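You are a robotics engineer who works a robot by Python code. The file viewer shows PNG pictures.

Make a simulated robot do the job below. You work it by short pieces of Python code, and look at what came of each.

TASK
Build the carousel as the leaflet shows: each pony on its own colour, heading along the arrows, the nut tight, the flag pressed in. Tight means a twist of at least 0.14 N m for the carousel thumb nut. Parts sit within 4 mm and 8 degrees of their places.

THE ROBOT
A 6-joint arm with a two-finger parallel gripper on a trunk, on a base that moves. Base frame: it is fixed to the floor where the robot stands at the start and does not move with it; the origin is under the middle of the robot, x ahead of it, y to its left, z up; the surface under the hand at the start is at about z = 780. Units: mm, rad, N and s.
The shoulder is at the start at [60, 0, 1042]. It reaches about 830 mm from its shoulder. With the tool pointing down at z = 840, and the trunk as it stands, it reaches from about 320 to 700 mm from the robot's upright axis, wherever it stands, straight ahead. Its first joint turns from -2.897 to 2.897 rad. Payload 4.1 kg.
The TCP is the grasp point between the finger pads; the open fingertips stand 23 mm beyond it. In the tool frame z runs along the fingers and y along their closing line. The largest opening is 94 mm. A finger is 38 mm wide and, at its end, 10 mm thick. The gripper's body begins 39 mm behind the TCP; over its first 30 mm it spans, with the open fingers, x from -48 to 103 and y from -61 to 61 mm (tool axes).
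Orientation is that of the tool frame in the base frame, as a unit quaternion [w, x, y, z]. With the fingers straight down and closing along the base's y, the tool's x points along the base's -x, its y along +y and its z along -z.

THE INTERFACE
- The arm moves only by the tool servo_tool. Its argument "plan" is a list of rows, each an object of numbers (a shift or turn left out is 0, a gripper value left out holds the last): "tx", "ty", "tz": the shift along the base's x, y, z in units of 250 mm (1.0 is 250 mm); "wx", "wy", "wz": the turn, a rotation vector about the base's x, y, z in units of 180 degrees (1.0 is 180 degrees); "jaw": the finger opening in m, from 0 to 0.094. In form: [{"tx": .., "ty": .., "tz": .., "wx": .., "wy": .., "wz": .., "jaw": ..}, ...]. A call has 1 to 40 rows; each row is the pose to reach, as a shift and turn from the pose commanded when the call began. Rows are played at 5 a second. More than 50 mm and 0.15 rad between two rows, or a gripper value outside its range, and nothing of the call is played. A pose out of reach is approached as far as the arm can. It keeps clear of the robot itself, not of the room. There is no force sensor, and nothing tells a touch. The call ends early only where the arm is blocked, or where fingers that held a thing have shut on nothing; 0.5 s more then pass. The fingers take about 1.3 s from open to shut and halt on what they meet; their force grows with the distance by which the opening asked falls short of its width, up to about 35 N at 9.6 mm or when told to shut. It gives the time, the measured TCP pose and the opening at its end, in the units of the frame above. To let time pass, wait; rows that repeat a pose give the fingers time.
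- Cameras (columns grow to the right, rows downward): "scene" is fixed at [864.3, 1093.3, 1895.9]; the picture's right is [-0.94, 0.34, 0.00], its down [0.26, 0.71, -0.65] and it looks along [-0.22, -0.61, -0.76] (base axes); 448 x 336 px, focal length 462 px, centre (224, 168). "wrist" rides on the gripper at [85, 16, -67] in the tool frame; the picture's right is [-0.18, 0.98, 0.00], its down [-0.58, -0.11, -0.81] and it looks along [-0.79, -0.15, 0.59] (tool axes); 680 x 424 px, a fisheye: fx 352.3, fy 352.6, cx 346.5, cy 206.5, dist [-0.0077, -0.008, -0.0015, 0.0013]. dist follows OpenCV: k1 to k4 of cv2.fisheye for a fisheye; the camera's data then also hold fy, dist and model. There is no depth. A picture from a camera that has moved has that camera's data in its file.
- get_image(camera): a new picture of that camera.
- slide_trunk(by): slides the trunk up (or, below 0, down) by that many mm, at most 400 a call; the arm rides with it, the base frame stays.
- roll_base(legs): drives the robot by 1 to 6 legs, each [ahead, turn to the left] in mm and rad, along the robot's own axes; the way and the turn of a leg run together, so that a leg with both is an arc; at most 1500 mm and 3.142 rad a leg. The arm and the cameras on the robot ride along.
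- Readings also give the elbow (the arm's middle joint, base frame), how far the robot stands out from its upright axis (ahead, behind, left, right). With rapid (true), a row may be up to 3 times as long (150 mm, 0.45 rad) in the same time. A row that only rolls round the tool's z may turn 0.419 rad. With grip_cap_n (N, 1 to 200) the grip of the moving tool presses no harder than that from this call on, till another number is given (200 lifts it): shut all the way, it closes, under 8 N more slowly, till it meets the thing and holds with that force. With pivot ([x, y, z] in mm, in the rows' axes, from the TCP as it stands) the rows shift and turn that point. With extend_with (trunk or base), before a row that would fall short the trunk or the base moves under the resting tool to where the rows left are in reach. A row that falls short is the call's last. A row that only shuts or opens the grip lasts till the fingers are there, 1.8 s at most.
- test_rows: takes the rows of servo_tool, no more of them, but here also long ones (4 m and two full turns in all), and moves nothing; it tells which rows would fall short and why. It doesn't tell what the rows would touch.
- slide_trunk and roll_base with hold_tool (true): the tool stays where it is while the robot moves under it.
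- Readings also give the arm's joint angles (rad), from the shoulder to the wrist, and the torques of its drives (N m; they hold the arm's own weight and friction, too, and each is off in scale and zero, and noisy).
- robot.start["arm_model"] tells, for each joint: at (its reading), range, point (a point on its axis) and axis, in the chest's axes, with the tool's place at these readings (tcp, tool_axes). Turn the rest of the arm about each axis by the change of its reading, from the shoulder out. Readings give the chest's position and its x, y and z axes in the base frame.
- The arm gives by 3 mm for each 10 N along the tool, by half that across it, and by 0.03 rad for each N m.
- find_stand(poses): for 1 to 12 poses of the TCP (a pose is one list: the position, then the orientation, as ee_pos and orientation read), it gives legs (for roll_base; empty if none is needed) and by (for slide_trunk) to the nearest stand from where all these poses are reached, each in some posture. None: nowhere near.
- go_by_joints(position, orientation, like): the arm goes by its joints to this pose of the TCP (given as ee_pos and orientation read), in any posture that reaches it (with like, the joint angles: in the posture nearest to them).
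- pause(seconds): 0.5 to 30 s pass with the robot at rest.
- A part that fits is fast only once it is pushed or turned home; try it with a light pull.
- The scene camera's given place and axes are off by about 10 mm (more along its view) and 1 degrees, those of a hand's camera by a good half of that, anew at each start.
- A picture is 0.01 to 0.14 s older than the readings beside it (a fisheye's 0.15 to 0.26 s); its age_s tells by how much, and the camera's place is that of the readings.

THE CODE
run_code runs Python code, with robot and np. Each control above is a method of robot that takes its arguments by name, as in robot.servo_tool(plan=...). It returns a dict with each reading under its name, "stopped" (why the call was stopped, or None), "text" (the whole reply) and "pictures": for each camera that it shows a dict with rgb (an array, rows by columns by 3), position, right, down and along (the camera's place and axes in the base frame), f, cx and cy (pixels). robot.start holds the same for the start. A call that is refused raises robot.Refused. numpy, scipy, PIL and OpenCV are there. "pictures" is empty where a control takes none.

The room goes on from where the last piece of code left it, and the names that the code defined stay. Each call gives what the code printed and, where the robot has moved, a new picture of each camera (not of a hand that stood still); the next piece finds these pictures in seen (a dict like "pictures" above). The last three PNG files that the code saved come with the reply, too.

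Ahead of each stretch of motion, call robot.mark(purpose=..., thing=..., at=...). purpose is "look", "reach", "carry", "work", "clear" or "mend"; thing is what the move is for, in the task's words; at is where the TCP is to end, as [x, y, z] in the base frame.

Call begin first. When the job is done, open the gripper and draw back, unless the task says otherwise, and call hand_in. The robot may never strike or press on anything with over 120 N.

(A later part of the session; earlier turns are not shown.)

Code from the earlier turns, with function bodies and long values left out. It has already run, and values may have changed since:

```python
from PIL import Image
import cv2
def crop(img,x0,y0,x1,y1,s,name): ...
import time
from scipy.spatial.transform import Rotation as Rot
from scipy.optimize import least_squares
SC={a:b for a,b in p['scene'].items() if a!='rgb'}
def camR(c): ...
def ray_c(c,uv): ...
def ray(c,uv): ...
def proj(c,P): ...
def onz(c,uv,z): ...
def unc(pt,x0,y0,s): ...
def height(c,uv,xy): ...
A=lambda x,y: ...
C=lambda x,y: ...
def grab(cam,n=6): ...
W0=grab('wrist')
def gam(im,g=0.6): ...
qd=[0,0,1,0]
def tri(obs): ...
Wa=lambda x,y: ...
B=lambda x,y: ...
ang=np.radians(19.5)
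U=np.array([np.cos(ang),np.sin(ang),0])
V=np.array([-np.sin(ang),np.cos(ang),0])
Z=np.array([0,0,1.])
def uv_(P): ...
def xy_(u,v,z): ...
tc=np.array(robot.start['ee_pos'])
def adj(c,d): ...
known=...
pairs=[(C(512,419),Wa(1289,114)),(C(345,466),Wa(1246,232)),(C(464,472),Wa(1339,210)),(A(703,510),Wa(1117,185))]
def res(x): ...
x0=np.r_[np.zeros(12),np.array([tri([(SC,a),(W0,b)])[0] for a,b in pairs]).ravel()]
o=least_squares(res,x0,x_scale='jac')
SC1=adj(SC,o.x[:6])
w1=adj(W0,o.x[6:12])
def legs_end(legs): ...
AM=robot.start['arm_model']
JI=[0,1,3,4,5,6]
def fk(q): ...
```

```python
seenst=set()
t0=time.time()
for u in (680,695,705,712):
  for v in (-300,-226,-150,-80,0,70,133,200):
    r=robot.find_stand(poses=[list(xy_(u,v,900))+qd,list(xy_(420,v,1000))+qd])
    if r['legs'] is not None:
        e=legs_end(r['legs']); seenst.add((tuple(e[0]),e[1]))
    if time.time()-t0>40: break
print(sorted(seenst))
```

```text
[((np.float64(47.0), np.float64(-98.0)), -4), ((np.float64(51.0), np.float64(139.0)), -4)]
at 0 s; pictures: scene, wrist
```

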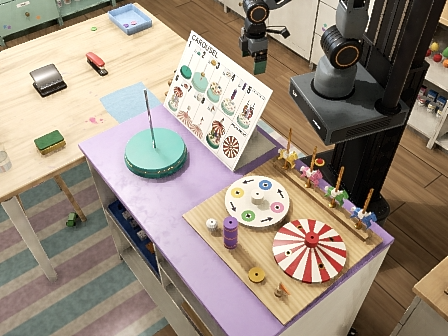

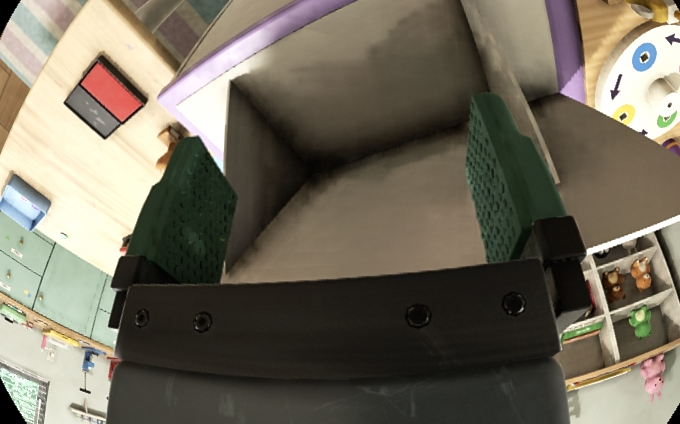

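```python
def ori(psi,th=0):
    # psi: plan direction of tool x (table frame, deg); th: tilt, + = camera on top
    a=np.radians(psi); t=np.radians(th); h=np.cos(a)*U+np.sin(a)*V
    x=np.cos(t)*h+np.sin(t)*Z; z=np.sin(t)*h-np.cos(t)*Z
    return np.array([x,np.cross(z,x),z]).T
CH={'p':xy_(52,-9,1159),'R':Rot.from_rotvec([0,0,.325]).as_matrix()}
RNG=np.array(AM['range'])
def fkw(q):
    P,R,pts,axs=fk(q); return CH['p']+CH['R']@P,CH['R']@R,CH['p']+pts@CH['R'].T,axs@CH['R'].T
def ik(P,R,q0,it=60):
    q=np.array(q0,float)
    for _ in range(it):
        p_,R_,pts,axs=fkw(q)
        e=np.r_[P-p_,200*Rot.from_matrix(R@R_.T).as_rotvec()]
        if np.linalg.norm(e)<.05: break
        J=np.array([np.r_[np.cross(axs[i],p_-pts[i]),200*axs[i]] for i in JI]).T
        d=np.linalg.solve(J.T@J+25*np.eye(6),J.T@e); d*=min(1,.3/np.abs(d).max())
        q[JI]+=d; q[3]=max(q[3],.24)
    return q,np.linalg.norm(e)
def spheres(q):
    P,R,pts,axs=fkw(q); S=[]
    def cap(a,b,r,n,name):
        for t in np.linspace(0,1,n): S.append((a+(b-a)*t,r,name))
    cap(pts[1],pts[3],50,10,'upper'); cap(pts[3]-40*axs[3],pts[3]+40*axs[3],55,3,'elbow'); cap(pts[3],pts[4],50,4,'fore'); cap(pts[4],pts[5],42,9,'fore')
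    cap(pts[5]-20*axs[5],pts[5]+20*axs[5],40,3,'wrist'); cap(pts[5],P-100*R[:,2],36,4,'flange')
    S.append((P+R@[92,17,-73],20,'cam'))
    for z in (-39,-70,-100):
        for x,y in [(27,61),(27,-61),(-27,61),(-27,-61),(-48,25),(-48,-25),(-48,0),(27,0)]: S.append((P+R@[x,y,z],0,'body'))
    return S
OB={'rod':(xy_(683,-226,0),4,1051),'base':(xy_(683,-226,0),104,812),'plat':(xy_(564,148,0),97,802),'hub':(xy_(564,148,0),18,833),'roof':(xy_(565,367,0),101,803),'roof2':(xy_(565,367,0),70,818),'roof3':(xy_(565,367,0),40,832),'roofhub':(xy_(565,367,0),19,861),'sleeve':(xy_(717,207,0),19,892),'nut':(xy_(727,133,0),16,815),'flag':(xy_(720,405,0),12,845),
 'py':(xy_(404,105,0),5,972),'pp':(xy_(402,202,0),5,972),'pg':(xy_(402,302,0),5,972),'pb':(xy_(401,401,0),5,972)}
LEAF=[np.array([532,780.]),np.array([388,1042.]),-420,3]
def clear(q,skip=()):
    out={}
    for c,r,n in spheres(q):
        w=uv_(c); a,b=LEAF[:2]; t=np.clip(np.dot(w[[0,2]]-a,b-a)/np.dot(b-a,b-a),0,1)
        ds={'leaf':np.hypot(np.linalg.norm(w[[0,2]]-a-t*(b-a)),max(0,w[1]-LEAF[3],LEAF[2]-w[1]))-r}
        if w[0]>320: ds['table']=c[2]-787-r
        for k,(o_,ro,zt) in OB.items():
            if k in skip: continue
            ds[k]=np.hypot(max(0,np.linalg.norm(c[:2]-o_[:2])-ro),max(0,c[2]-zt))-r
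        for k,d in ds.items():
            if k not in out or d<out[k][0]: out[k]=(round(float(d)),n)
    return sorted([(d,k,n) for k,(d,n) in out.items()])
def sim(way,q0,skip=(),n=12,verbose=True):
    q=np.array(q0,float)
    for a,b in zip(way[:-1],way[1:]):
        a=np.array(a,float); b=np.array(b,float); worst=(999,); lim=9; emax=0; q6=9
        for t in np.linspace(0,1,n)[1:]:
            w=a+(b-a)*t; q,e=ik(xy_(*w[:3]),ori(*w[3:]),q); cl=clear(q,skip); worst=min(worst,cl[0]); emax=max(e,emax)
            lim=min(lim,np.minimum(q-RNG[:,0],RNG[:,1]-q)[JI].min()); q6=min(q6,abs(q[5]))
        print(b,'q',q[JI],'err %.0f lim %.2f q6 %.2f'%(emax,lim,q6),worst,cl[:2])
    return q
qs=np.array(robot.start['joint angles']); P,R,_,_=fkw(qs); st=list(uv_(P))+[180,0]; print(st)
print('cam down washer')
q=sim([st,(640,280,1000,209,-28),(730,330,815,209,-28),(700,300,1000,209,-28),(683,-226,1100,159,-28),(683,-226,1030,159,-28),(683,-226,1100,159,-28),(600,150,1000,290,62),(564,148,835,290,62),(564,148,1000,290,62),(683,-226,1110,300,62),(683,-226,860,300,62)],qs,skip=('rod',))
print('cam up washer')
q=sim([st,(640,280,1000,350,40),(730,330,815,350,40),(700,300,1000,350,40),(683,-226,1100,310,40),(683,-226,1000,310,40)],qs,skip=('rod',))
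for ps in (290,300,310,320): sim([(683,-226,1110,ps,62),(683,-226,850,ps,62)],q,skip=('rod','base','table'))
```

```text
[np.float64(405.58060126932946), np.float64(-63.23292246596753), np.float64(1152.151913833886), 180, 0]
cam down washer
[ 640.  280. 1000.  209.  -28.] q [-0.52  0.78  1.53  0.01  0.35 -0.01] err 0 lim 0.31 q6 0.35 (99, 'pp', 'cam') [(118, 'pp', 'cam'), (127, 'pg', 'cam')]
[730. 330. 815. 209. -28.] q [-0.52  1.65  0.42  0.    0.59 -0.01] err 0 lim 0.38 q6 0.33 (12, 'roof2', 'cam') [(12, 'roof2', 'cam'), (13, 'roof', 'cam')]
[ 700.  300. 1000.  209.  -28.] q [-0.5   0.97  1.17  0.02  0.52 -0.04] err 0 lim 0.53 q6 0.46 (21, 'sleeve', 'body') [(130, 'sleeve', 'body'), (165, 'roofhub', 'cam')]
[ 683. -226. 1100.  159.  -28.] q [ 0.35  0.64  1.44 -0.    0.58  0.01] err 0 lim 0.94 q6 0.40 (141, 'sleeve', 'body') [(188, 'leaf', 'cam'), (290, 'base', 'cam')]
[ 683. -226. 1030.  159.  -28.] q [ 0.35  0.75  1.48 -0.01  0.42  0.01] err 0 lim 1.08 q6 0.42 (154, 'leaf', 'cam') [(154, 'leaf', 'cam'), (220, 'base', 'cam')]
[ 683. -226. 1100.  159.  -28.] q [ 0.35  0.64  1.44 -0.    0.58  0.01] err 0 lim 1.09 q6 0.44 (157, 'leaf', 'cam') [(188, 'leaf', 'cam'), (290, 'base', 'cam')]
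[ 600.  150. 1000.  290.   62.] q [-0.63  0.97  1.43 -1.05  1.38 -0.73] err 0 lim 0.62 q6 0.74 (115, 'pp', 'body') [(115, 'pp', 'body'), (117, 'sleeve', 'body')]
[564. 148. 835. 290.  62.] q [-0.67  1.33  1.32 -1.08  1.28 -0.49] err 0 lim 0.64 q6 1.28 (9, 'plat', 'body') [(9, 'plat', 'body'), (24, 'table', 'body')]
[ 564.  148. 1000.  290.   62.] q [-0.67  0.89  1.59 -1.04  1.36 -0.64] err 0 lim 0.65 q6 1.28 (24, 'plat', 'body') [(83, 'pp', 'body'), (93, 'pg', 'wrist')]
[ 683. -226. 1110.  300.   62.] q [ 0.15  0.66  1.62 -1.58  0.75 -1.04] err 0 lim 0.70 q6 0.75 (98, 'pp', 'body') [(205, 'leaf', 'wrist'), (274, 'base', 'body')]
[ 683. -226.  860.  300.   62.] q [ 0.15  1.25  1.4  -1.95  0.83 -0.52] err 0 lim 0.81 q6 0.75 (24, 'base', 'body') [(24, 'base', 'body'), (49, 'table', 'body')]
cam up washer
[ 640.  280. 1000.  350.   40.] q [-0.66  0.82  1.53 -1.1   0.55 -1.43] err 0 lim 0.37 q6 0.55 (127, 'leaf', 'body') [(143, 'roofhub', 'body'), (144, 'pg', 'wrist')]
[730. 330. 815. 350.  40.] q [-0.63  1.81  0.24 -0.72  0.77 -1.92] err 37 lim 0.21 q6 0.54 (0, 'roof', 'body') [(0, 'roof', 'body'), (1, 'table', 'body')]
[ 700.  300. 1000.  350.   40.] q [-0.62  1.    1.18 -0.89  0.62 -1.71] err 0 lim 0.45 q6 0.60 (17, 'flag', 'body') [(137, 'sleeve', 'body'), (153, 'roofhub', 'body')]
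[ 683. -226. 1100.  310.   40.] q [ 0.24  0.63  1.52 -0.81  0.54 -1.9 ] err 0 lim 0.89 q6 0.51 (137, 'sleeve', 'body') [(226, 'leaf', 'body'), (287, 'base', 'body')]
[ 683. -226. 1000.  310.   40.] q [ 0.24  0.81  1.55 -1.14  0.42 -1.54] err 0 lim 1.01 q6 0.42 (178, 'leaf', 'body') [(178, 'leaf', 'body'), (187, 'base', 'body')]
[ 683. -226.  850.  290.   62.] q [ 0.12  1.33  1.25 -1.69  0.91 -0.64] err 0 lim 0.73 q6 0.90 (39, 'table', 'body') [(39, 'table', 'body'), (92, 'leaf', 'fore')]
[ 683. -226.  850.  300.   62.] q [ 0.15  1.28  1.37 -1.95  0.83 -0.52] err 0 lim 0.78 q6 0.75 (39, 'table', 'body') [(39, 'table', 'body'), (78, 'leaf', 'wrist')]
[ 683. -226.  850.  310.   62.] q [ 0.19  1.25  1.47 -2.24  0.77 -0.38] err 0 lim 0.62 q6 0.61 (39, 'table', 'body') [(39, 'table', 'body'), (60, 'leaf', 'wrist')]
[ 683. -226.  850.  320.   62.] q [ 0.24  1.22  1.53 -2.54  0.75 -0.24] err 0 lim 0.32 q6 0.48 (39, 'table', 'body') [(39, 'table', 'body'), (47, 'leaf', 'wrist')]
at 0 s; pictures: none, as the robot has not moved
```

```python
CH['p']=xy_(52,-9,1117)
P,R,_,_=fkw(qs); st=list(uv_(P))+[180,0]; print(st)
q=sim([st,(560,60,1110,290,15),(680,300,960,375,45),(730,330,815,375,45),(700,300,1000,375,45),(683,-226,1100,310,45),(683,-226,970,310,45),(683,-226,1100,310,45),(600,150,1000,290,62),(564,148,835,290,62),(564,148,1000,290,62),(683,-226,1110,295,62),(683,-226,850,295,62)],qs,skip=('rod','table'))
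print(clear(q,('rod','table'))[:4])
q=sim([(683,-226,1100,270,0),(727,133,900,270,0),(727,133,812,270,0)],qs,skip=('rod','table','nut'))
q=sim([(720,405,950,375,45),(720,405,825,375,45)],q,skip=('rod','table','flag'))
```

```text
[np.float64(405.58060126932946), np.float64(-63.23292246596753), np.float64(1110.151913833886), 180, 0]
[ 560.   60. 1110.  290.   15.] q [-0.27  0.31  1.73 -0.3   1.09 -1.53] err 0 lim 0.36 q6 1.05 (108, 'leaf', 'body') [(159, 'leaf', 'body'), (190, 'py', 'body')]
[680. 300. 960. 375.  45.] q [-0.57  0.86  1.49 -1.4   0.21 -1.53] err 0 lim 0.85 q6 0.21 (92, 'sleeve', 'body') [(92, 'sleeve', 'body'), (109, 'roofhub', 'body')]
[730. 330. 815. 375.  45.] q [-0.57  1.37  0.95 -1.3   0.21 -1.64] err 0 lim 0.69 q6 0.21 (6, 'roof', 'body') [(6, 'roof', 'body'), (20, 'flag', 'body')]
[ 700.  300. 1000.  375.   45.] q [-0.55  0.83  1.4  -0.92  0.24 -2.04] err 0 lim 0.75 q6 0.21 (22, 'roof', 'body') [(121, 'sleeve', 'body'), (151, 'roofhub', 'body')]
[ 683. -226. 1100.  310.   45.] q [ 0.22  0.56  1.54 -0.91  0.56 -1.83] err 0 lim 0.81 q6 0.26 (125, 'sleeve', 'body') [(214, 'leaf', 'upper'), (282, 'base', 'body')]
[ 683. -226.  970.  310.   45.] q [ 0.22  0.78  1.59 -1.39  0.44 -1.3 ] err 0 lim 0.97 q6 0.44 (151, 'leaf', 'fore') [(151, 'leaf', 'fore'), (152, 'base', 'body')]
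[ 683. -226. 1100.  310.   45.] q [ 0.22  0.56  1.54 -0.91  0.56 -1.83] err 0 lim 0.97 q6 0.44 (157, 'leaf', 'fore') [(214, 'leaf', 'upper'), (282, 'base', 'body')]
[ 600.  150. 1000.  290.   62.] q [-0.63  0.88  1.46 -1.04  1.41 -0.79] err 0 lim 0.59 q6 0.60 (115, 'pp', 'body') [(115, 'pp', 'body'), (117, 'sleeve', 'body')]
[564. 148. 835. 290.  62.] q [-0.67  1.21  1.42 -1.07  1.29 -0.51] err 0 lim 0.61 q6 1.29 (9, 'plat', 'body') [(9, 'plat', 'body'), (24, 'table', 'body')]
[ 564.  148. 1000.  290.   62.] q [-0.67  0.8   1.61 -1.03  1.4  -0.71] err 0 lim 0.61 q6 1.29 (24, 'plat', 'body') [(83, 'pp', 'body'), (93, 'pg', 'wrist')]
[ 683. -226. 1110.  295.   62.] q [ 0.13  0.62  1.54 -1.41  0.84 -1.19] err 0 lim 0.66 q6 0.84 (98, 'pp', 'body') [(206, 'leaf', 'upper'), (274, 'base', 'body')]
[ 683. -226.  850.  295.   62.] q [ 0.13  1.19  1.4  -1.79  0.86 -0.62] err 0 lim 0.87 q6 0.83 (14, 'base', 'body') [(14, 'base', 'body'), (39, 'table', 'body')]
[(14, 'base', 'body'), (39, 'table', 'body'), (87, 'leaf', 'fore'), (145, 'plat', 'wrist')]
[727. 133. 900. 270.   0.] q [-0.24  1.26  0.72  0.    1.16 -1.34] err 0 lim 0.62 q6 1.11 (48, 'sleeve', 'body') [(48, 'sleeve', 'body'), (86, 'leaf', 'upper')]
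[727. 133. 812. 270.   0.] q [-0.24  1.49  0.55  0.    1.11 -1.34] err 0 lim 0.52 q6 1.10 (9, 'sleeve', 'body') [(9, 'sleeve', 'body'), (24, 'leaf', 'elbow')]
[720. 405. 825. 375.  45.] q [-0.68  1.52  0.6  -0.82  0.39 -2.07] err 0 lim 0.54 q6 0.39 (16, 'roof', 'body') [(16, 'roof', 'body'), (23, 'roof2', 'body')]
at 0 s; pictures: none, as the robot has not moved
```

```python
LOG=[]; PICS={}
def snap(name,r,n=6):
    c=grab('wrist',n); c['r']={k:v for k,v in r.items() if k!='pictures'}; PICS[name]=c
    s=grab('scene',2); PICS['s_'+name]=s
    R=Rq(r['orientation']); print('cam in tool',R.T@(c['position']-r['ee_pos']),np.degrees(Rot.from_matrix(R.T@camR(c)).as_rotvec()))
    return c
def Rq(q): return Rot.from_quat([q[1],q[2],q[3],q[0]]).as_matrix()
snap('0',robot.start)
robot.mark(purpose='reach',thing='washer',at=[577,555,815])
r=robot.slide_trunk(by=85); print(r['text'])
snap('1',r)
crop(gam(PICS['1']['img'],.8),0,0,680,424,2,'a.png')
```

```text
cam in tool [ 84.27  13.97 -66.6 ] [-38.8  -46.84  92.47]
clock: 1.6
ee_pos: [354.2, -48.5, 1119.2]
orientation: [0.0, -0.001, 1.0, 0.0]
width: 94.0
joint angles: [0.164, -0.141, 0.0, 2.26, 0.0, 1.025, -0.164]
joint torques: [0.19, -5.61, 0.03, -6.75, -0.01, 0.11, 0.01]
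elbow: [52.4, 2.4, 1441.0]
trunk travel left (down, up): [-557.0, 33.0]
robot x, y, heading: [1.8, -1.6, 0.0]
stands out: [402.0, 255.0, 296.0, 268.0]
chest position: [-0.0, 1.2, 1127.1]
chest axes: [[1.0, 0.0, 0.0001], [0.0, 1.0, -0.0001], [-0.0001, 0.0001, 1.0]]
cam in tool [ 84.77  16.07 -66.9 ] [-38.74 -46.75  92.36]
at 2 s; pictures: scene, wrist, a.png
```

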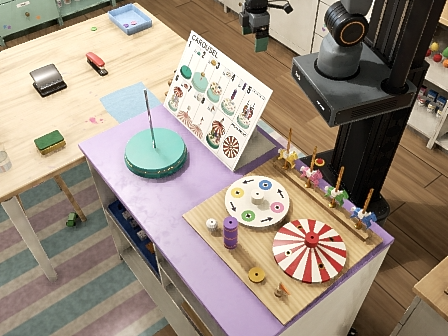

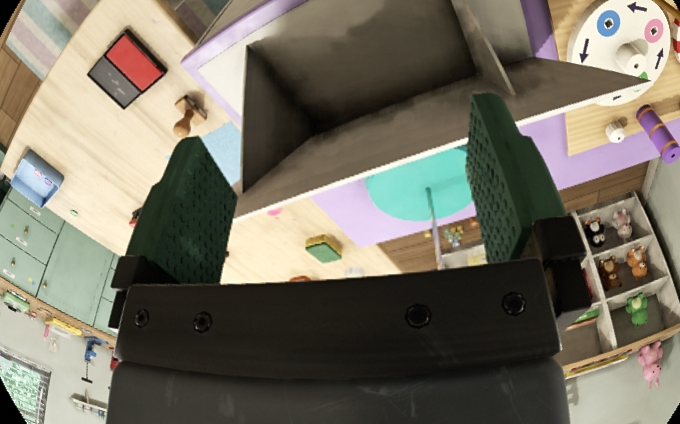

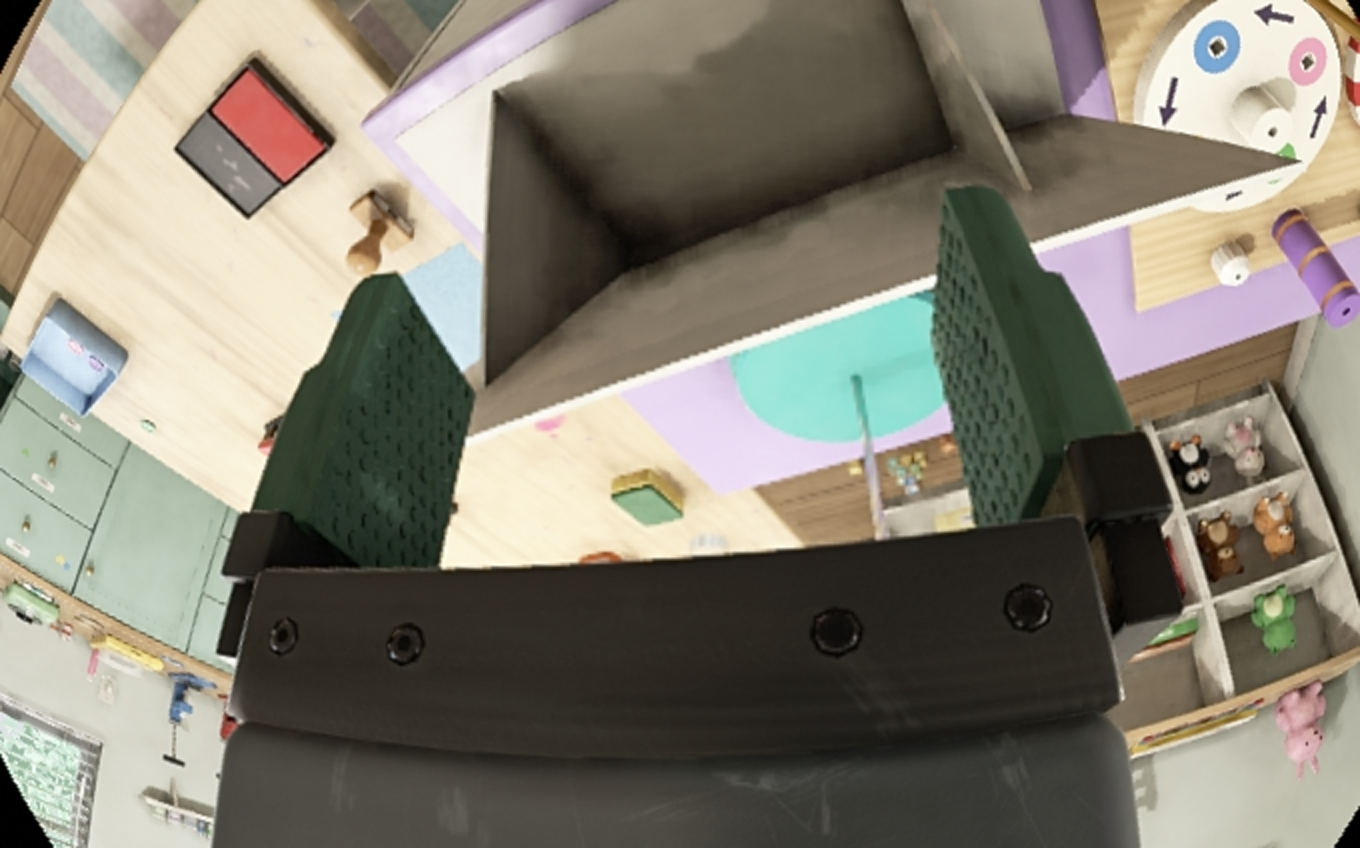

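```python
P,e=tri([(SC1,A(819,272)),(PICS['1'],Wa(1300,160))]); print(P,uv_(P),e)
if P[2]<1065:
    r=robot.roll_base(legs=[[52,0.325]]); print(r['text'])
    snap('2',r)
    crop(gam(PICS['2']['img'],.8),0,0,680,424,2,'a.png')
```

```text
[ 367.94  132.61 1042.11] [ 391.1     2.18 1042.11] [array([-0.8, -0.1]), array([ 2. , -2.6])]
clock: 3.2
ee_pos: [403.2, 73.9, 1119.1]
orientation: [0.0, -0.161, 0.987, -0.001]
width: 94.0
joint angles: [0.162, -0.141, 0.0, 2.258, 0.0, 1.025, -0.162]
joint torques: [0.26, -5.72, 0.31, -6.47, 0.01, 0.03, -0.04]
elbow: [98.9, 24.1, 1442.9]
trunk travel left (down, up): [-557.0, 33.0]
robot x, y, heading: [50.4, 9.7, 0.32]
stands out: [403.0, 255.0, 296.0, 268.0]
chest position: [51.2, 8.0, 1126.9]
chest axes: [[0.9488, 0.316, -0.0001], [-0.316, 0.9488, -0.0001], [0.0001, 0.0001, 1.0]]
cam in tool [ 85.09  15.41 -66.8 ] [-38.81 -46.76  92.52]
at 3 s; pictures: scene, wrist, a.png
```

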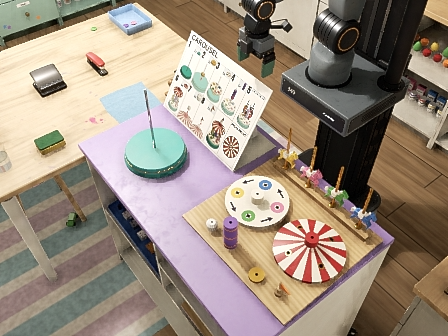

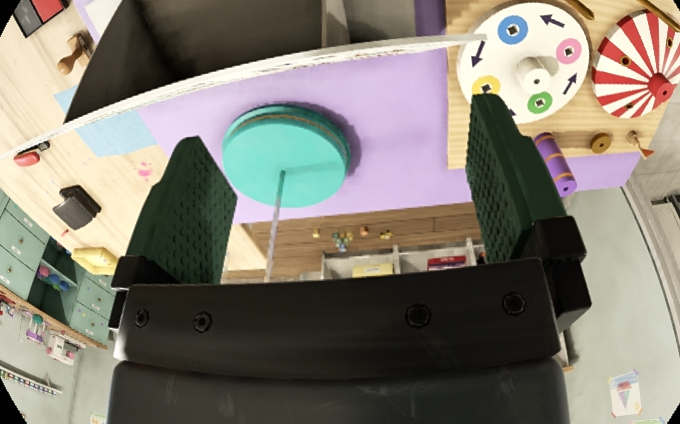

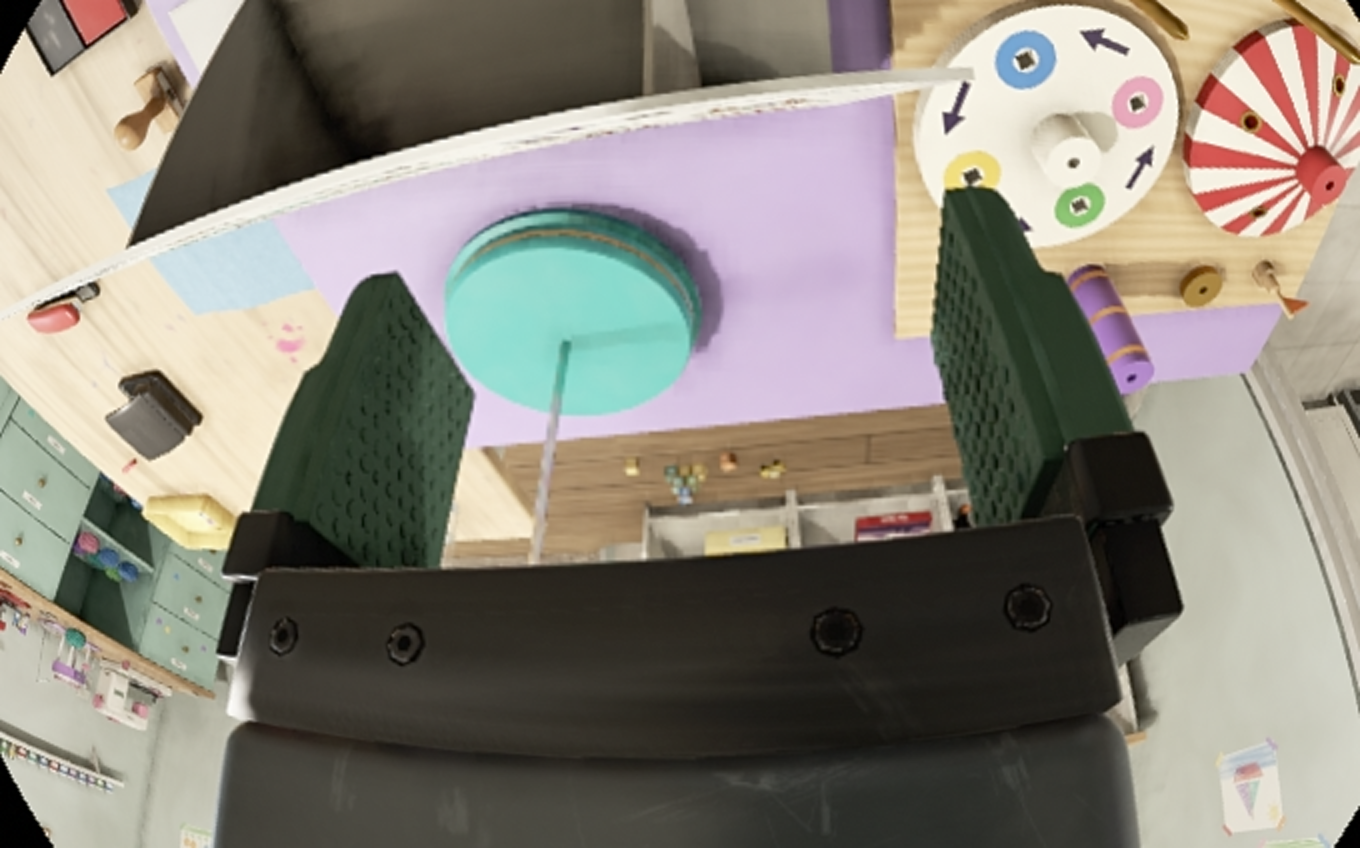

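```python
from scipy.ndimage import gaussian_filter1d
CH['p']=np.array([51.,8.5,1126.7]); CH['R']=Rot.from_rotvec([0,0,.3215]).as_matrix()
LAST={'r':r}
P0=np.array([403.3,73.8,1119.4]); ps0=180+np.degrees(.3225)-19.5
CMD={'w':np.r_[uv_(P0),ps0,0.],'P':P0,'R':ori(ps0,0)}
def pose(w): return xy_(*w[:3]),ori(w[3],w[4])
def path(way,step=40,astep=.135,rnd=.8,ease=True):
    W=[CMD['w']]+[np.array(w,float) for w in way]; D=[W[0]]
    def cost(a,b):
        return max(np.linalg.norm(b[:3]-a[:3])/step,np.radians(np.hypot(*(b[3:5]-a[3:5])))/astep)
    for a,b in zip(W[:-1],W[1:]):
        n=max(1,int(cost(a,b)*30)); D+=[a+(b-a)*t for t in np.linspace(0,1,n+1)[1:]]
    D=np.array(D)
    if len(way)>1 and rnd>0:
        k=int(rnd*30*4)+1; D=gaussian_filter1d(np.vstack([[D[0]]*k,D,[D[-1]]*k]),rnd*30,axis=0,mode='nearest'); D[0]=W[0]; D[-1]=W[-1]
    s=np.r_[0,np.cumsum([cost(a,b) for a,b in zip(D[:-1],D[1:])])]
    n=1
    while True:
        v=np.array([min(1,(i+1)/2.5,(n-i)/3.) for i in range(n)]) if ease else np.ones(n)
        if v.sum()>=s[-1]: break
        n+=1
    ss=np.cumsum(v)/v.sum()*s[-1]
    out=np.array([np.interp(ss,s,D[:,j]) for j in range(5)]).T; out[-1]=W[-1]
    return out
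def rows_of(ws,jaw=None):
    rows=[]
    for w in ws:
        P,R=pose(w); d=(P-CMD['P'])/250; a=Rot.from_matrix(R@CMD['R'].T).as_rotvec()/np.pi
        row=dict(tx=float(d[0]),ty=float(d[1]),tz=float(d[2]),wx=float(a[0]),wy=float(a[1]),wz=float(a[2]))
        if jaw is not None: row['jaw']=jaw/1000
        rows.append(row)
    return rows
def check(ws,skip=()):
    q=np.array(LAST['r']['joint angles']); worst={}; lim=9; em=0; dq=0
    for w in ws:
        q2,e=ik(*pose(w),q); dq=max(dq,np.abs(q2-q).max()); q=q2; em=max(em,e); lim=min(lim,np.minimum(q-RNG[:,0],RNG[:,1]-q)[JI].min())
        for d,k,n in clear(q,skip):
            if k not in worst or d<worst[k][0]: worst[k]=(d,k,n)
    print(len(ws),'rows; q',q[JI],'ikerr %.1f lim %.2f dq %.2f'%(em,lim,dq),sorted(worst.values())[:4])
    return em,lim,min(worst.values())[0]
def report(r):
    e=np.array(r['ee_pos'])-CMD['P']; a=np.degrees(Rot.from_matrix(Rq(r['orientation'])@CMD['R'].T).as_rotvec())
    print('t',r['clock'],'stopped',r['stopped'],'cmd',CMD['w'],'err',uv_(e),'deg',uv_(a),'width',r['width'],'chest z',r['chest position'][2]); print('   q',r['joint angles'],'tau',r['joint torques'])
def play(ws,jaw=None,rows=None,**kw):
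    rows=rows or rows_of(ws,jaw)
    r=robot.servo_tool(plan=rows,**kw); LAST['r']=r
    CMD['w']=np.array(ws[-1],float); CMD['P'],CMD['R']=pose(CMD['w'])
    LOG.append((CMD['w'].copy(),{k:v for k,v in r.items() if k!='pictures'})); report(r)
    if r['stopped']: print(r['text']); raise RuntimeError('stopped')
    return r
def go(way,jaw=None,skip=(),minc=5,dry=False,step=40,astep=.135,rnd=.8,**kw):
    ws=path(way,step,astep,rnd); em,lim,c=check(ws,skip)
    if dry: print(robot.test_rows(plan=rows_of(ws)[:40])['text']); return
    assert em<1 and lim>0.03 and c>=minc and len(ws)<=40,'unsafe'
    return play(ws,jaw,**kw)
def shot(name,n=8,g=.9):
    c=snap(name,LAST['r'],n); c['cmd']=CMD['w'].copy(); crop(gam(c['img'],g),0,0,680,424,2,'a.png'); return c
robot.mark(purpose='reach',thing='washer',at=[577,555,815])
go([(610,50,1100,345,8)],dry=True)
go([(610,50,1100,345,8)]); shot('3');
```

```text
24 rows; q [-0.16  0.43  1.61 -0.07  0.97 -2.71] ikerr 0.0 lim 0.30 dq 0.13 [(113, 'leaf', 'body'), (193, 'py', 'body'), (212, 'rod', 'cam'), (243, 'pp', 'body')]
every row is in reach
24 rows; q [-0.16  0.43  1.61 -0.07  0.97 -2.71] ikerr 0.0 lim 0.30 dq 0.13 [(113, 'leaf', 'body'), (193, 'py', 'body'), (212, 'rod', 'cam'), (243, 'pp', 'body')]
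t 8.4 stopped None cmd [ 610.   50. 1100.  345.    8.] err [-0.52 -0.19  1.8 ] deg [-0.19  0.03 -0.15] width 94.0 chest z 1126.9
   q [-0.162, 0.429, 0.0, 1.609, -0.07, 0.977, -2.7] tau [0.26, -13.61, 0.26, -6.8, -0.13, -0.24, 0.06]
cam in tool [ 84.    14.81 -66.37] [-38.9  -46.75  92.34]
at 8 s; pictures: scene, wrist, a.png
```

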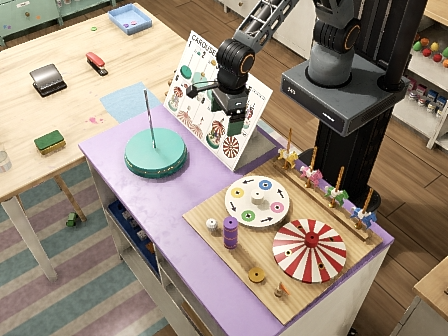

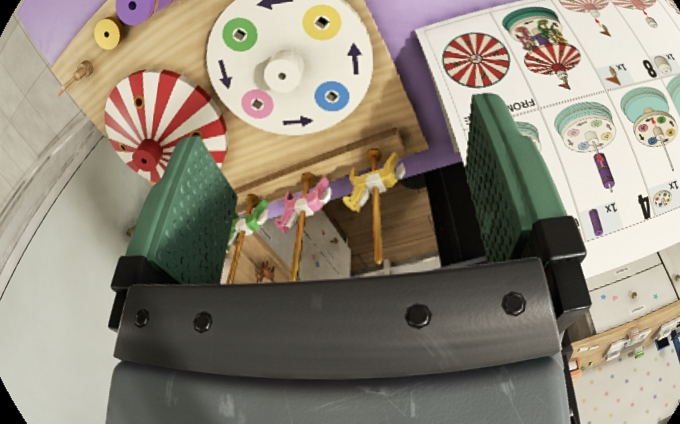

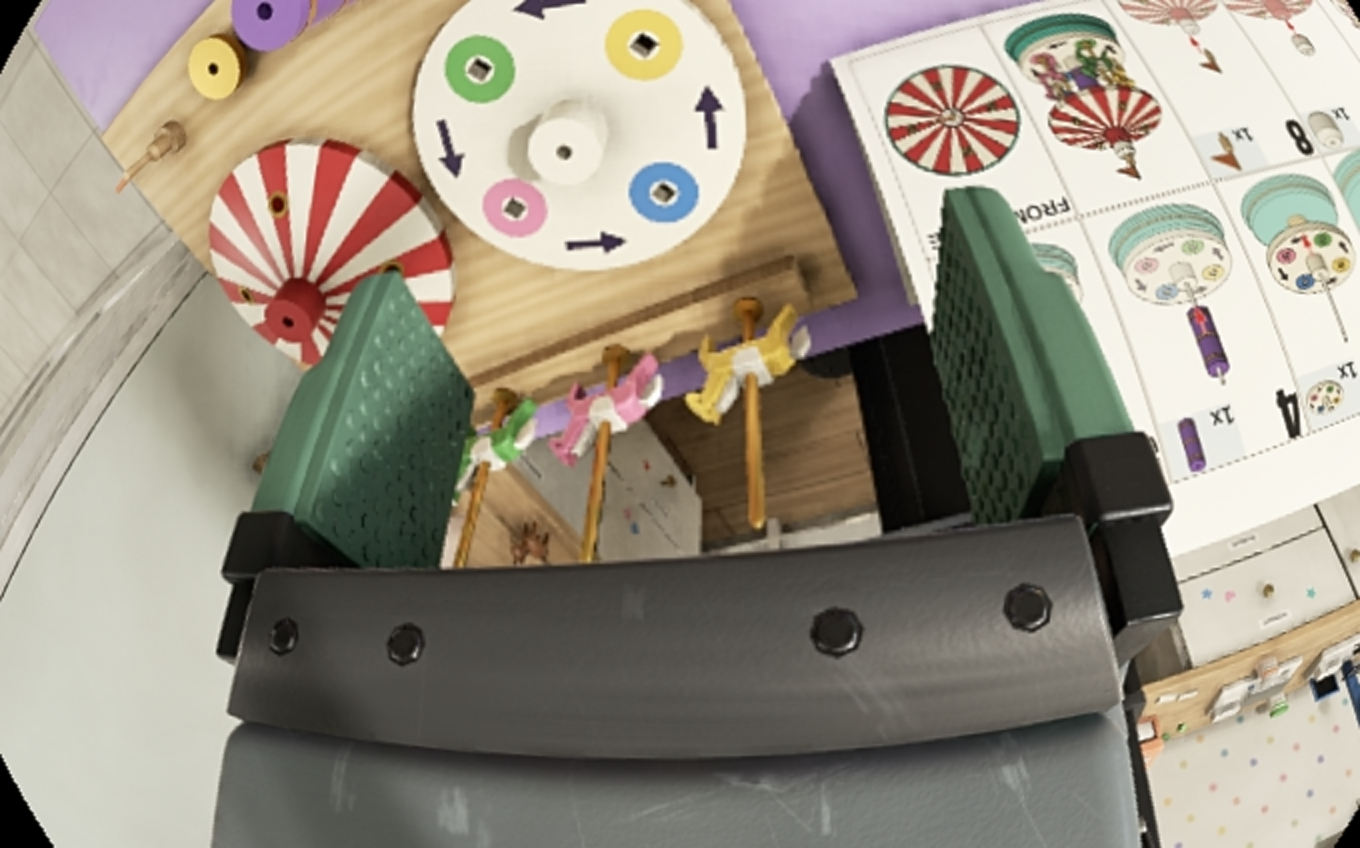

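```python
def rect(c,O,ex,ey,w,h,s,name=None,g=1):
    xs,ys=np.meshgrid(np.arange(int(w*s))/s,np.arange(int(h*s))/s)
    P=np.array(O)+xs.reshape(-1,1)*ex+ys.reshape(-1,1)*ey; uv=proj(c,P).astype(np.float32).reshape(xs.shape+(2,))
    im=cv2.remap(c['img'],uv[...,0],uv[...,1],cv2.INTER_CUBIC)
    if name: Image.fromarray(gam(im,g).astype(np.uint8)).save(name)
    return im
c=PICS['3']; dn=xy_(532-391,0,780-1042); dn/=np.linalg.norm(dn)
rect(c,xy_(391,-330,1042),V,dn,345,310,4,'a.png')
crop(c['img'],20,0,240,190,6,'b.png')
crop(c['img'],200,0,430,290,5,'c.png')
```

```text
at 8 s; pictures: a.png, b.png, c.png
```

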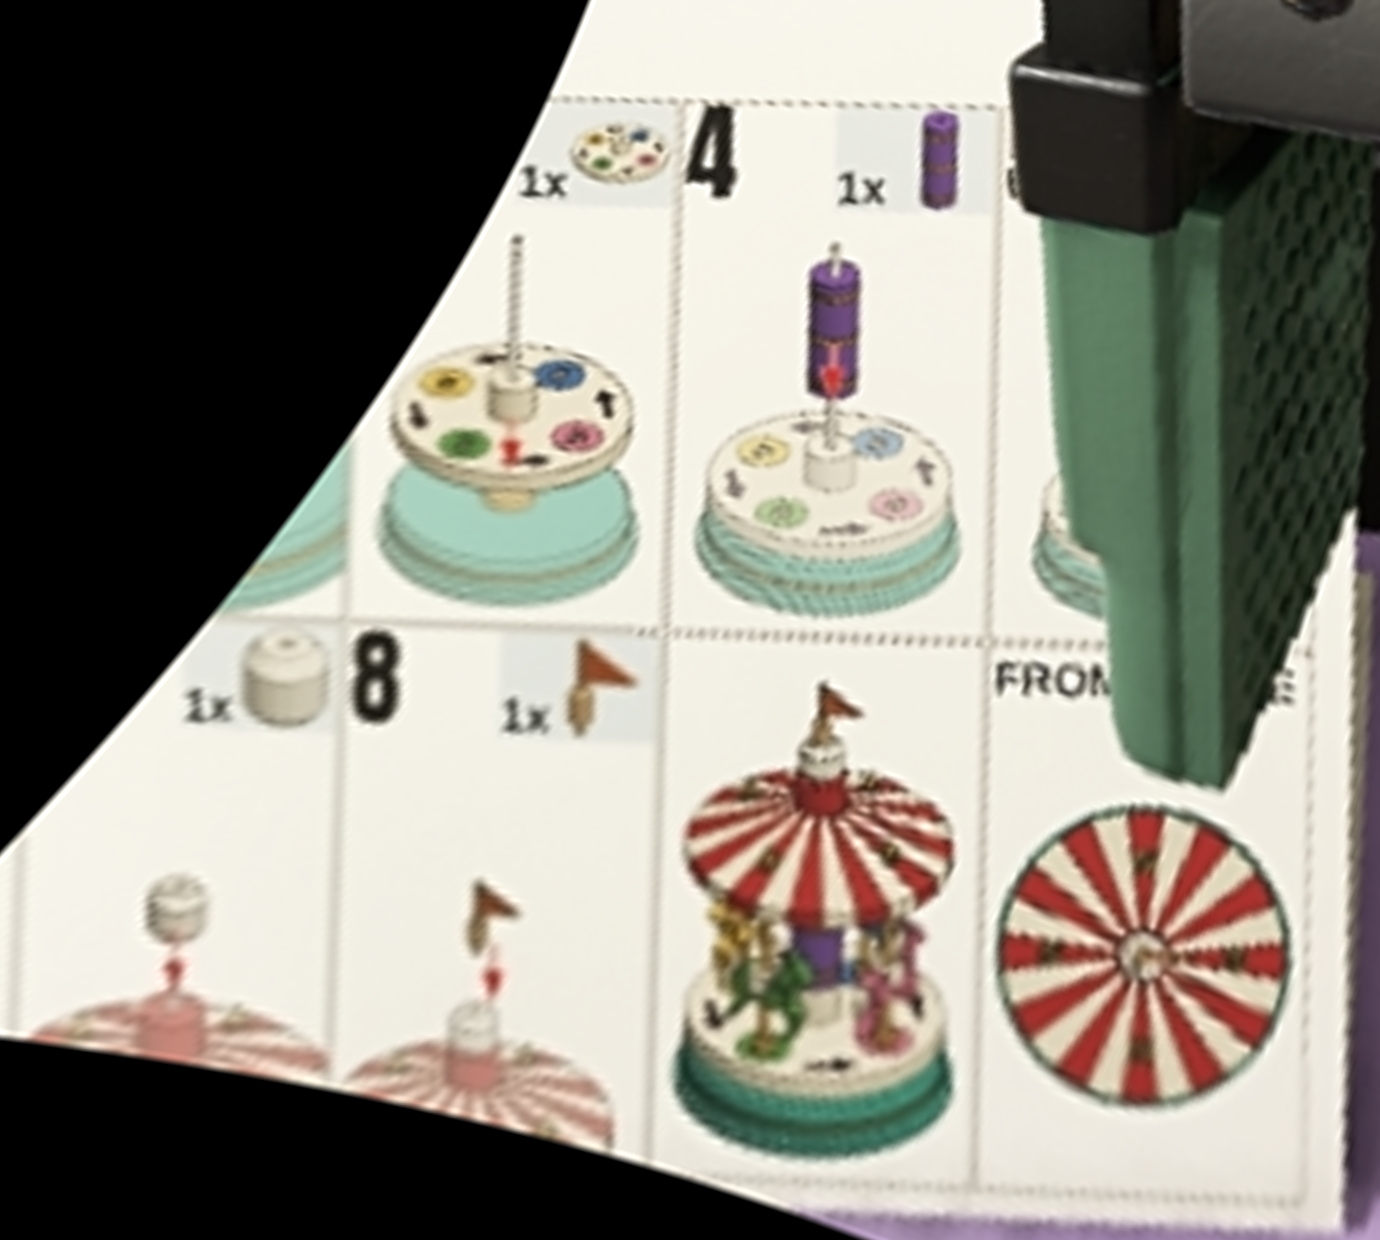

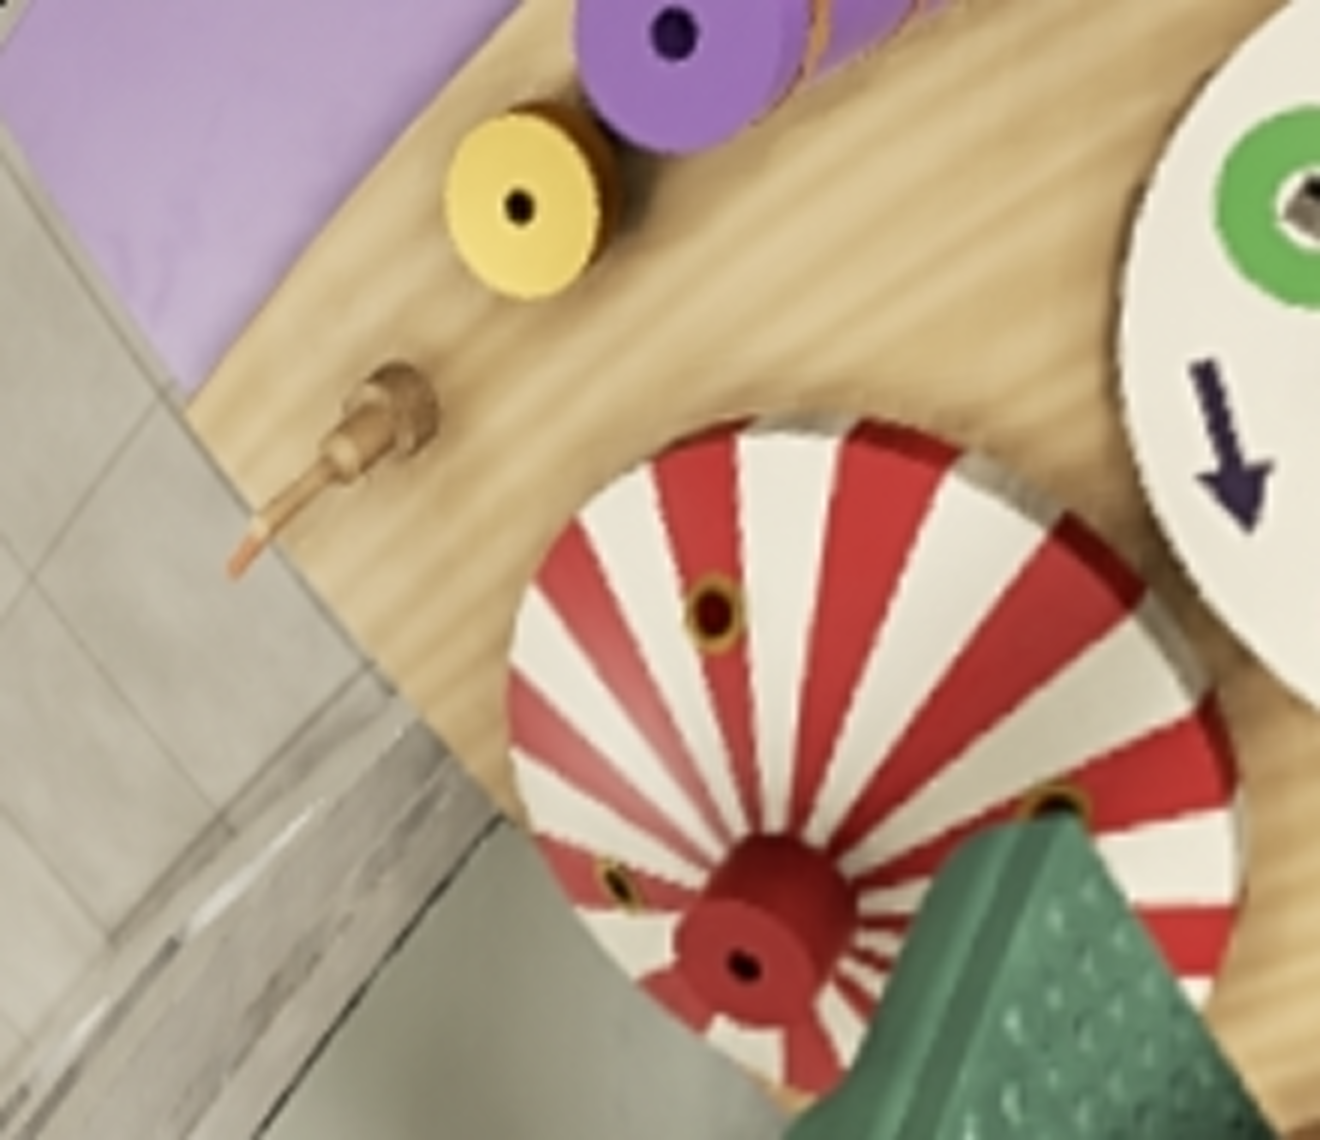

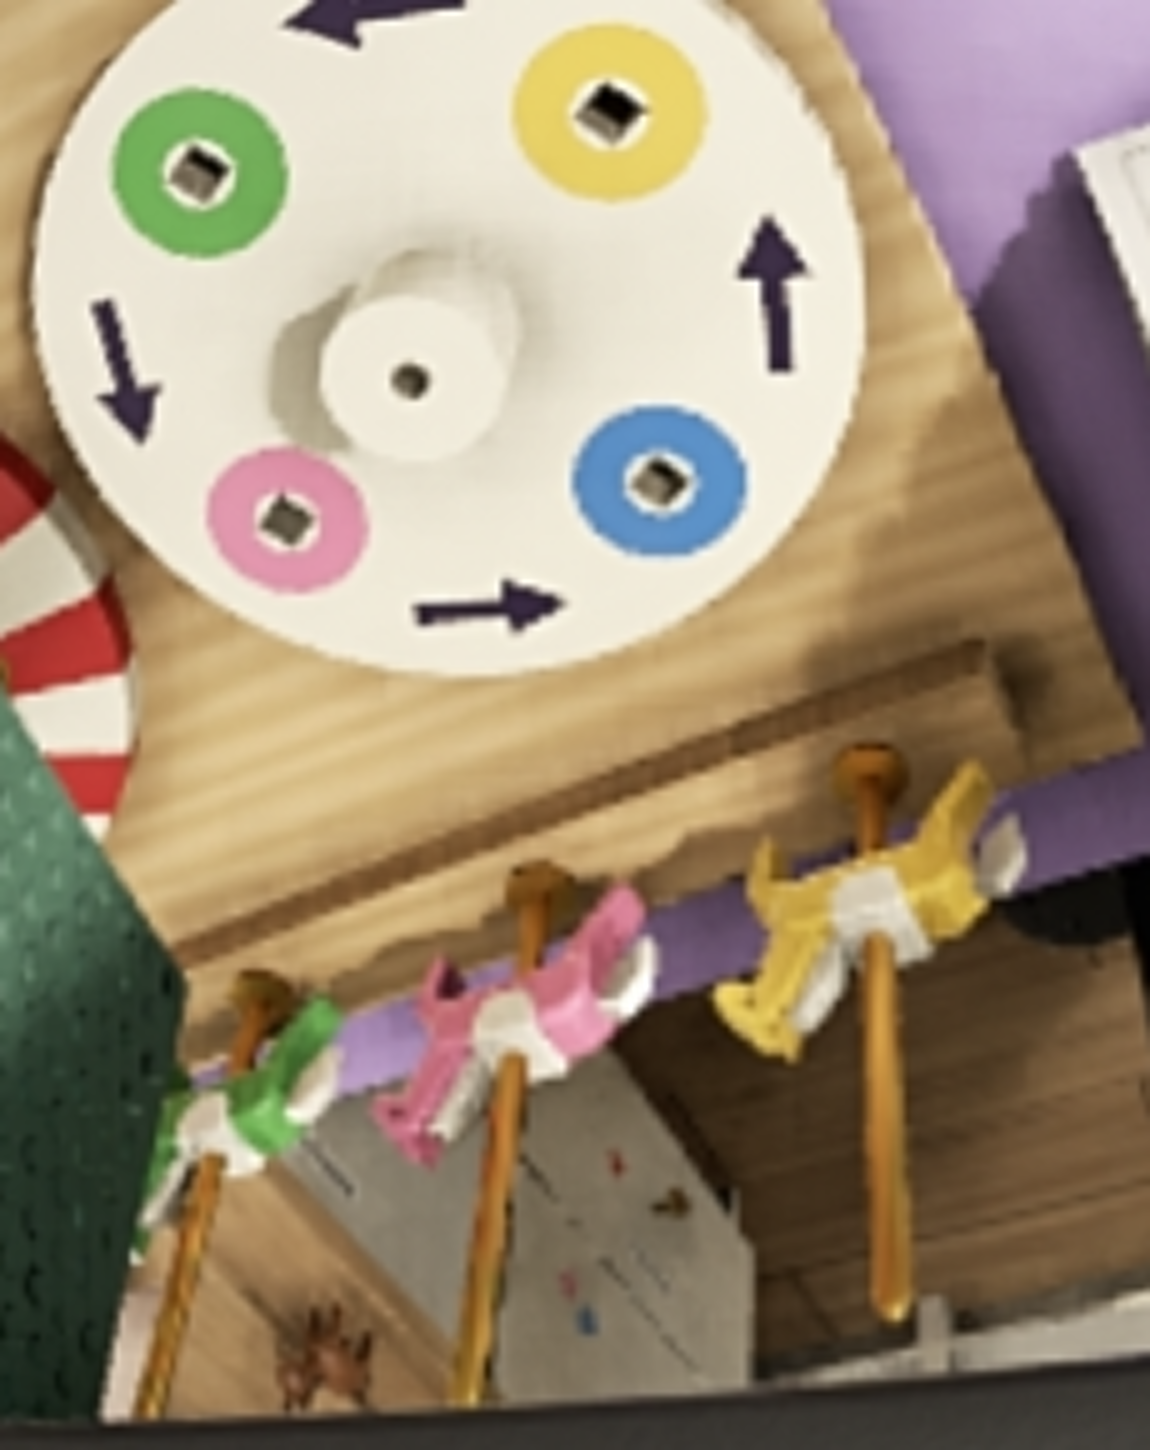

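```python
go([(690,280,1020,368,38),(715,322,930,370,43)],dry=True)
go([(690,280,1020,368,38),(715,322,930,370,43)],jaw=70); shot('4');
```

```text
11 rows; q [-0.59  1.08  1.18 -0.99  0.32 -1.88] ikerr 0.0 lim 0.31 dq 0.15 [(63, 'sleeve', 'body'), (96, 'roofhub', 'body'), (106, 'roof3', 'body'), (110, 'roof2', 'body')]
every row is in reach
11 rows; q [-0.59  1.08  1.18 -0.99  0.32 -1.88] ikerr 0.0 lim 0.31 dq 0.15 [(63, 'sleeve', 'body'), (96, 'roofhub', 'body'), (106, 'roof3', 'body'), (110, 'roof2', 'body')]
t 10.9 stopped None cmd [715. 322. 930. 370.  43.] err [-0.62 -0.84  0.8 ] deg [ 0.18 -0.    0.11] width 69.9 chest z 1126.9
   q [-0.586, 1.072, 0.0, 1.183, -0.997, 0.312, -1.873] tau [0.01, -19.73, 0.28, -6.83, -0.37, -0.24, 0.05]
cam in tool [ 82.64  16.56 -67.52] [-38.82 -46.87  92.29]
at 11 s; pictures: scene, wrist, a.png
```

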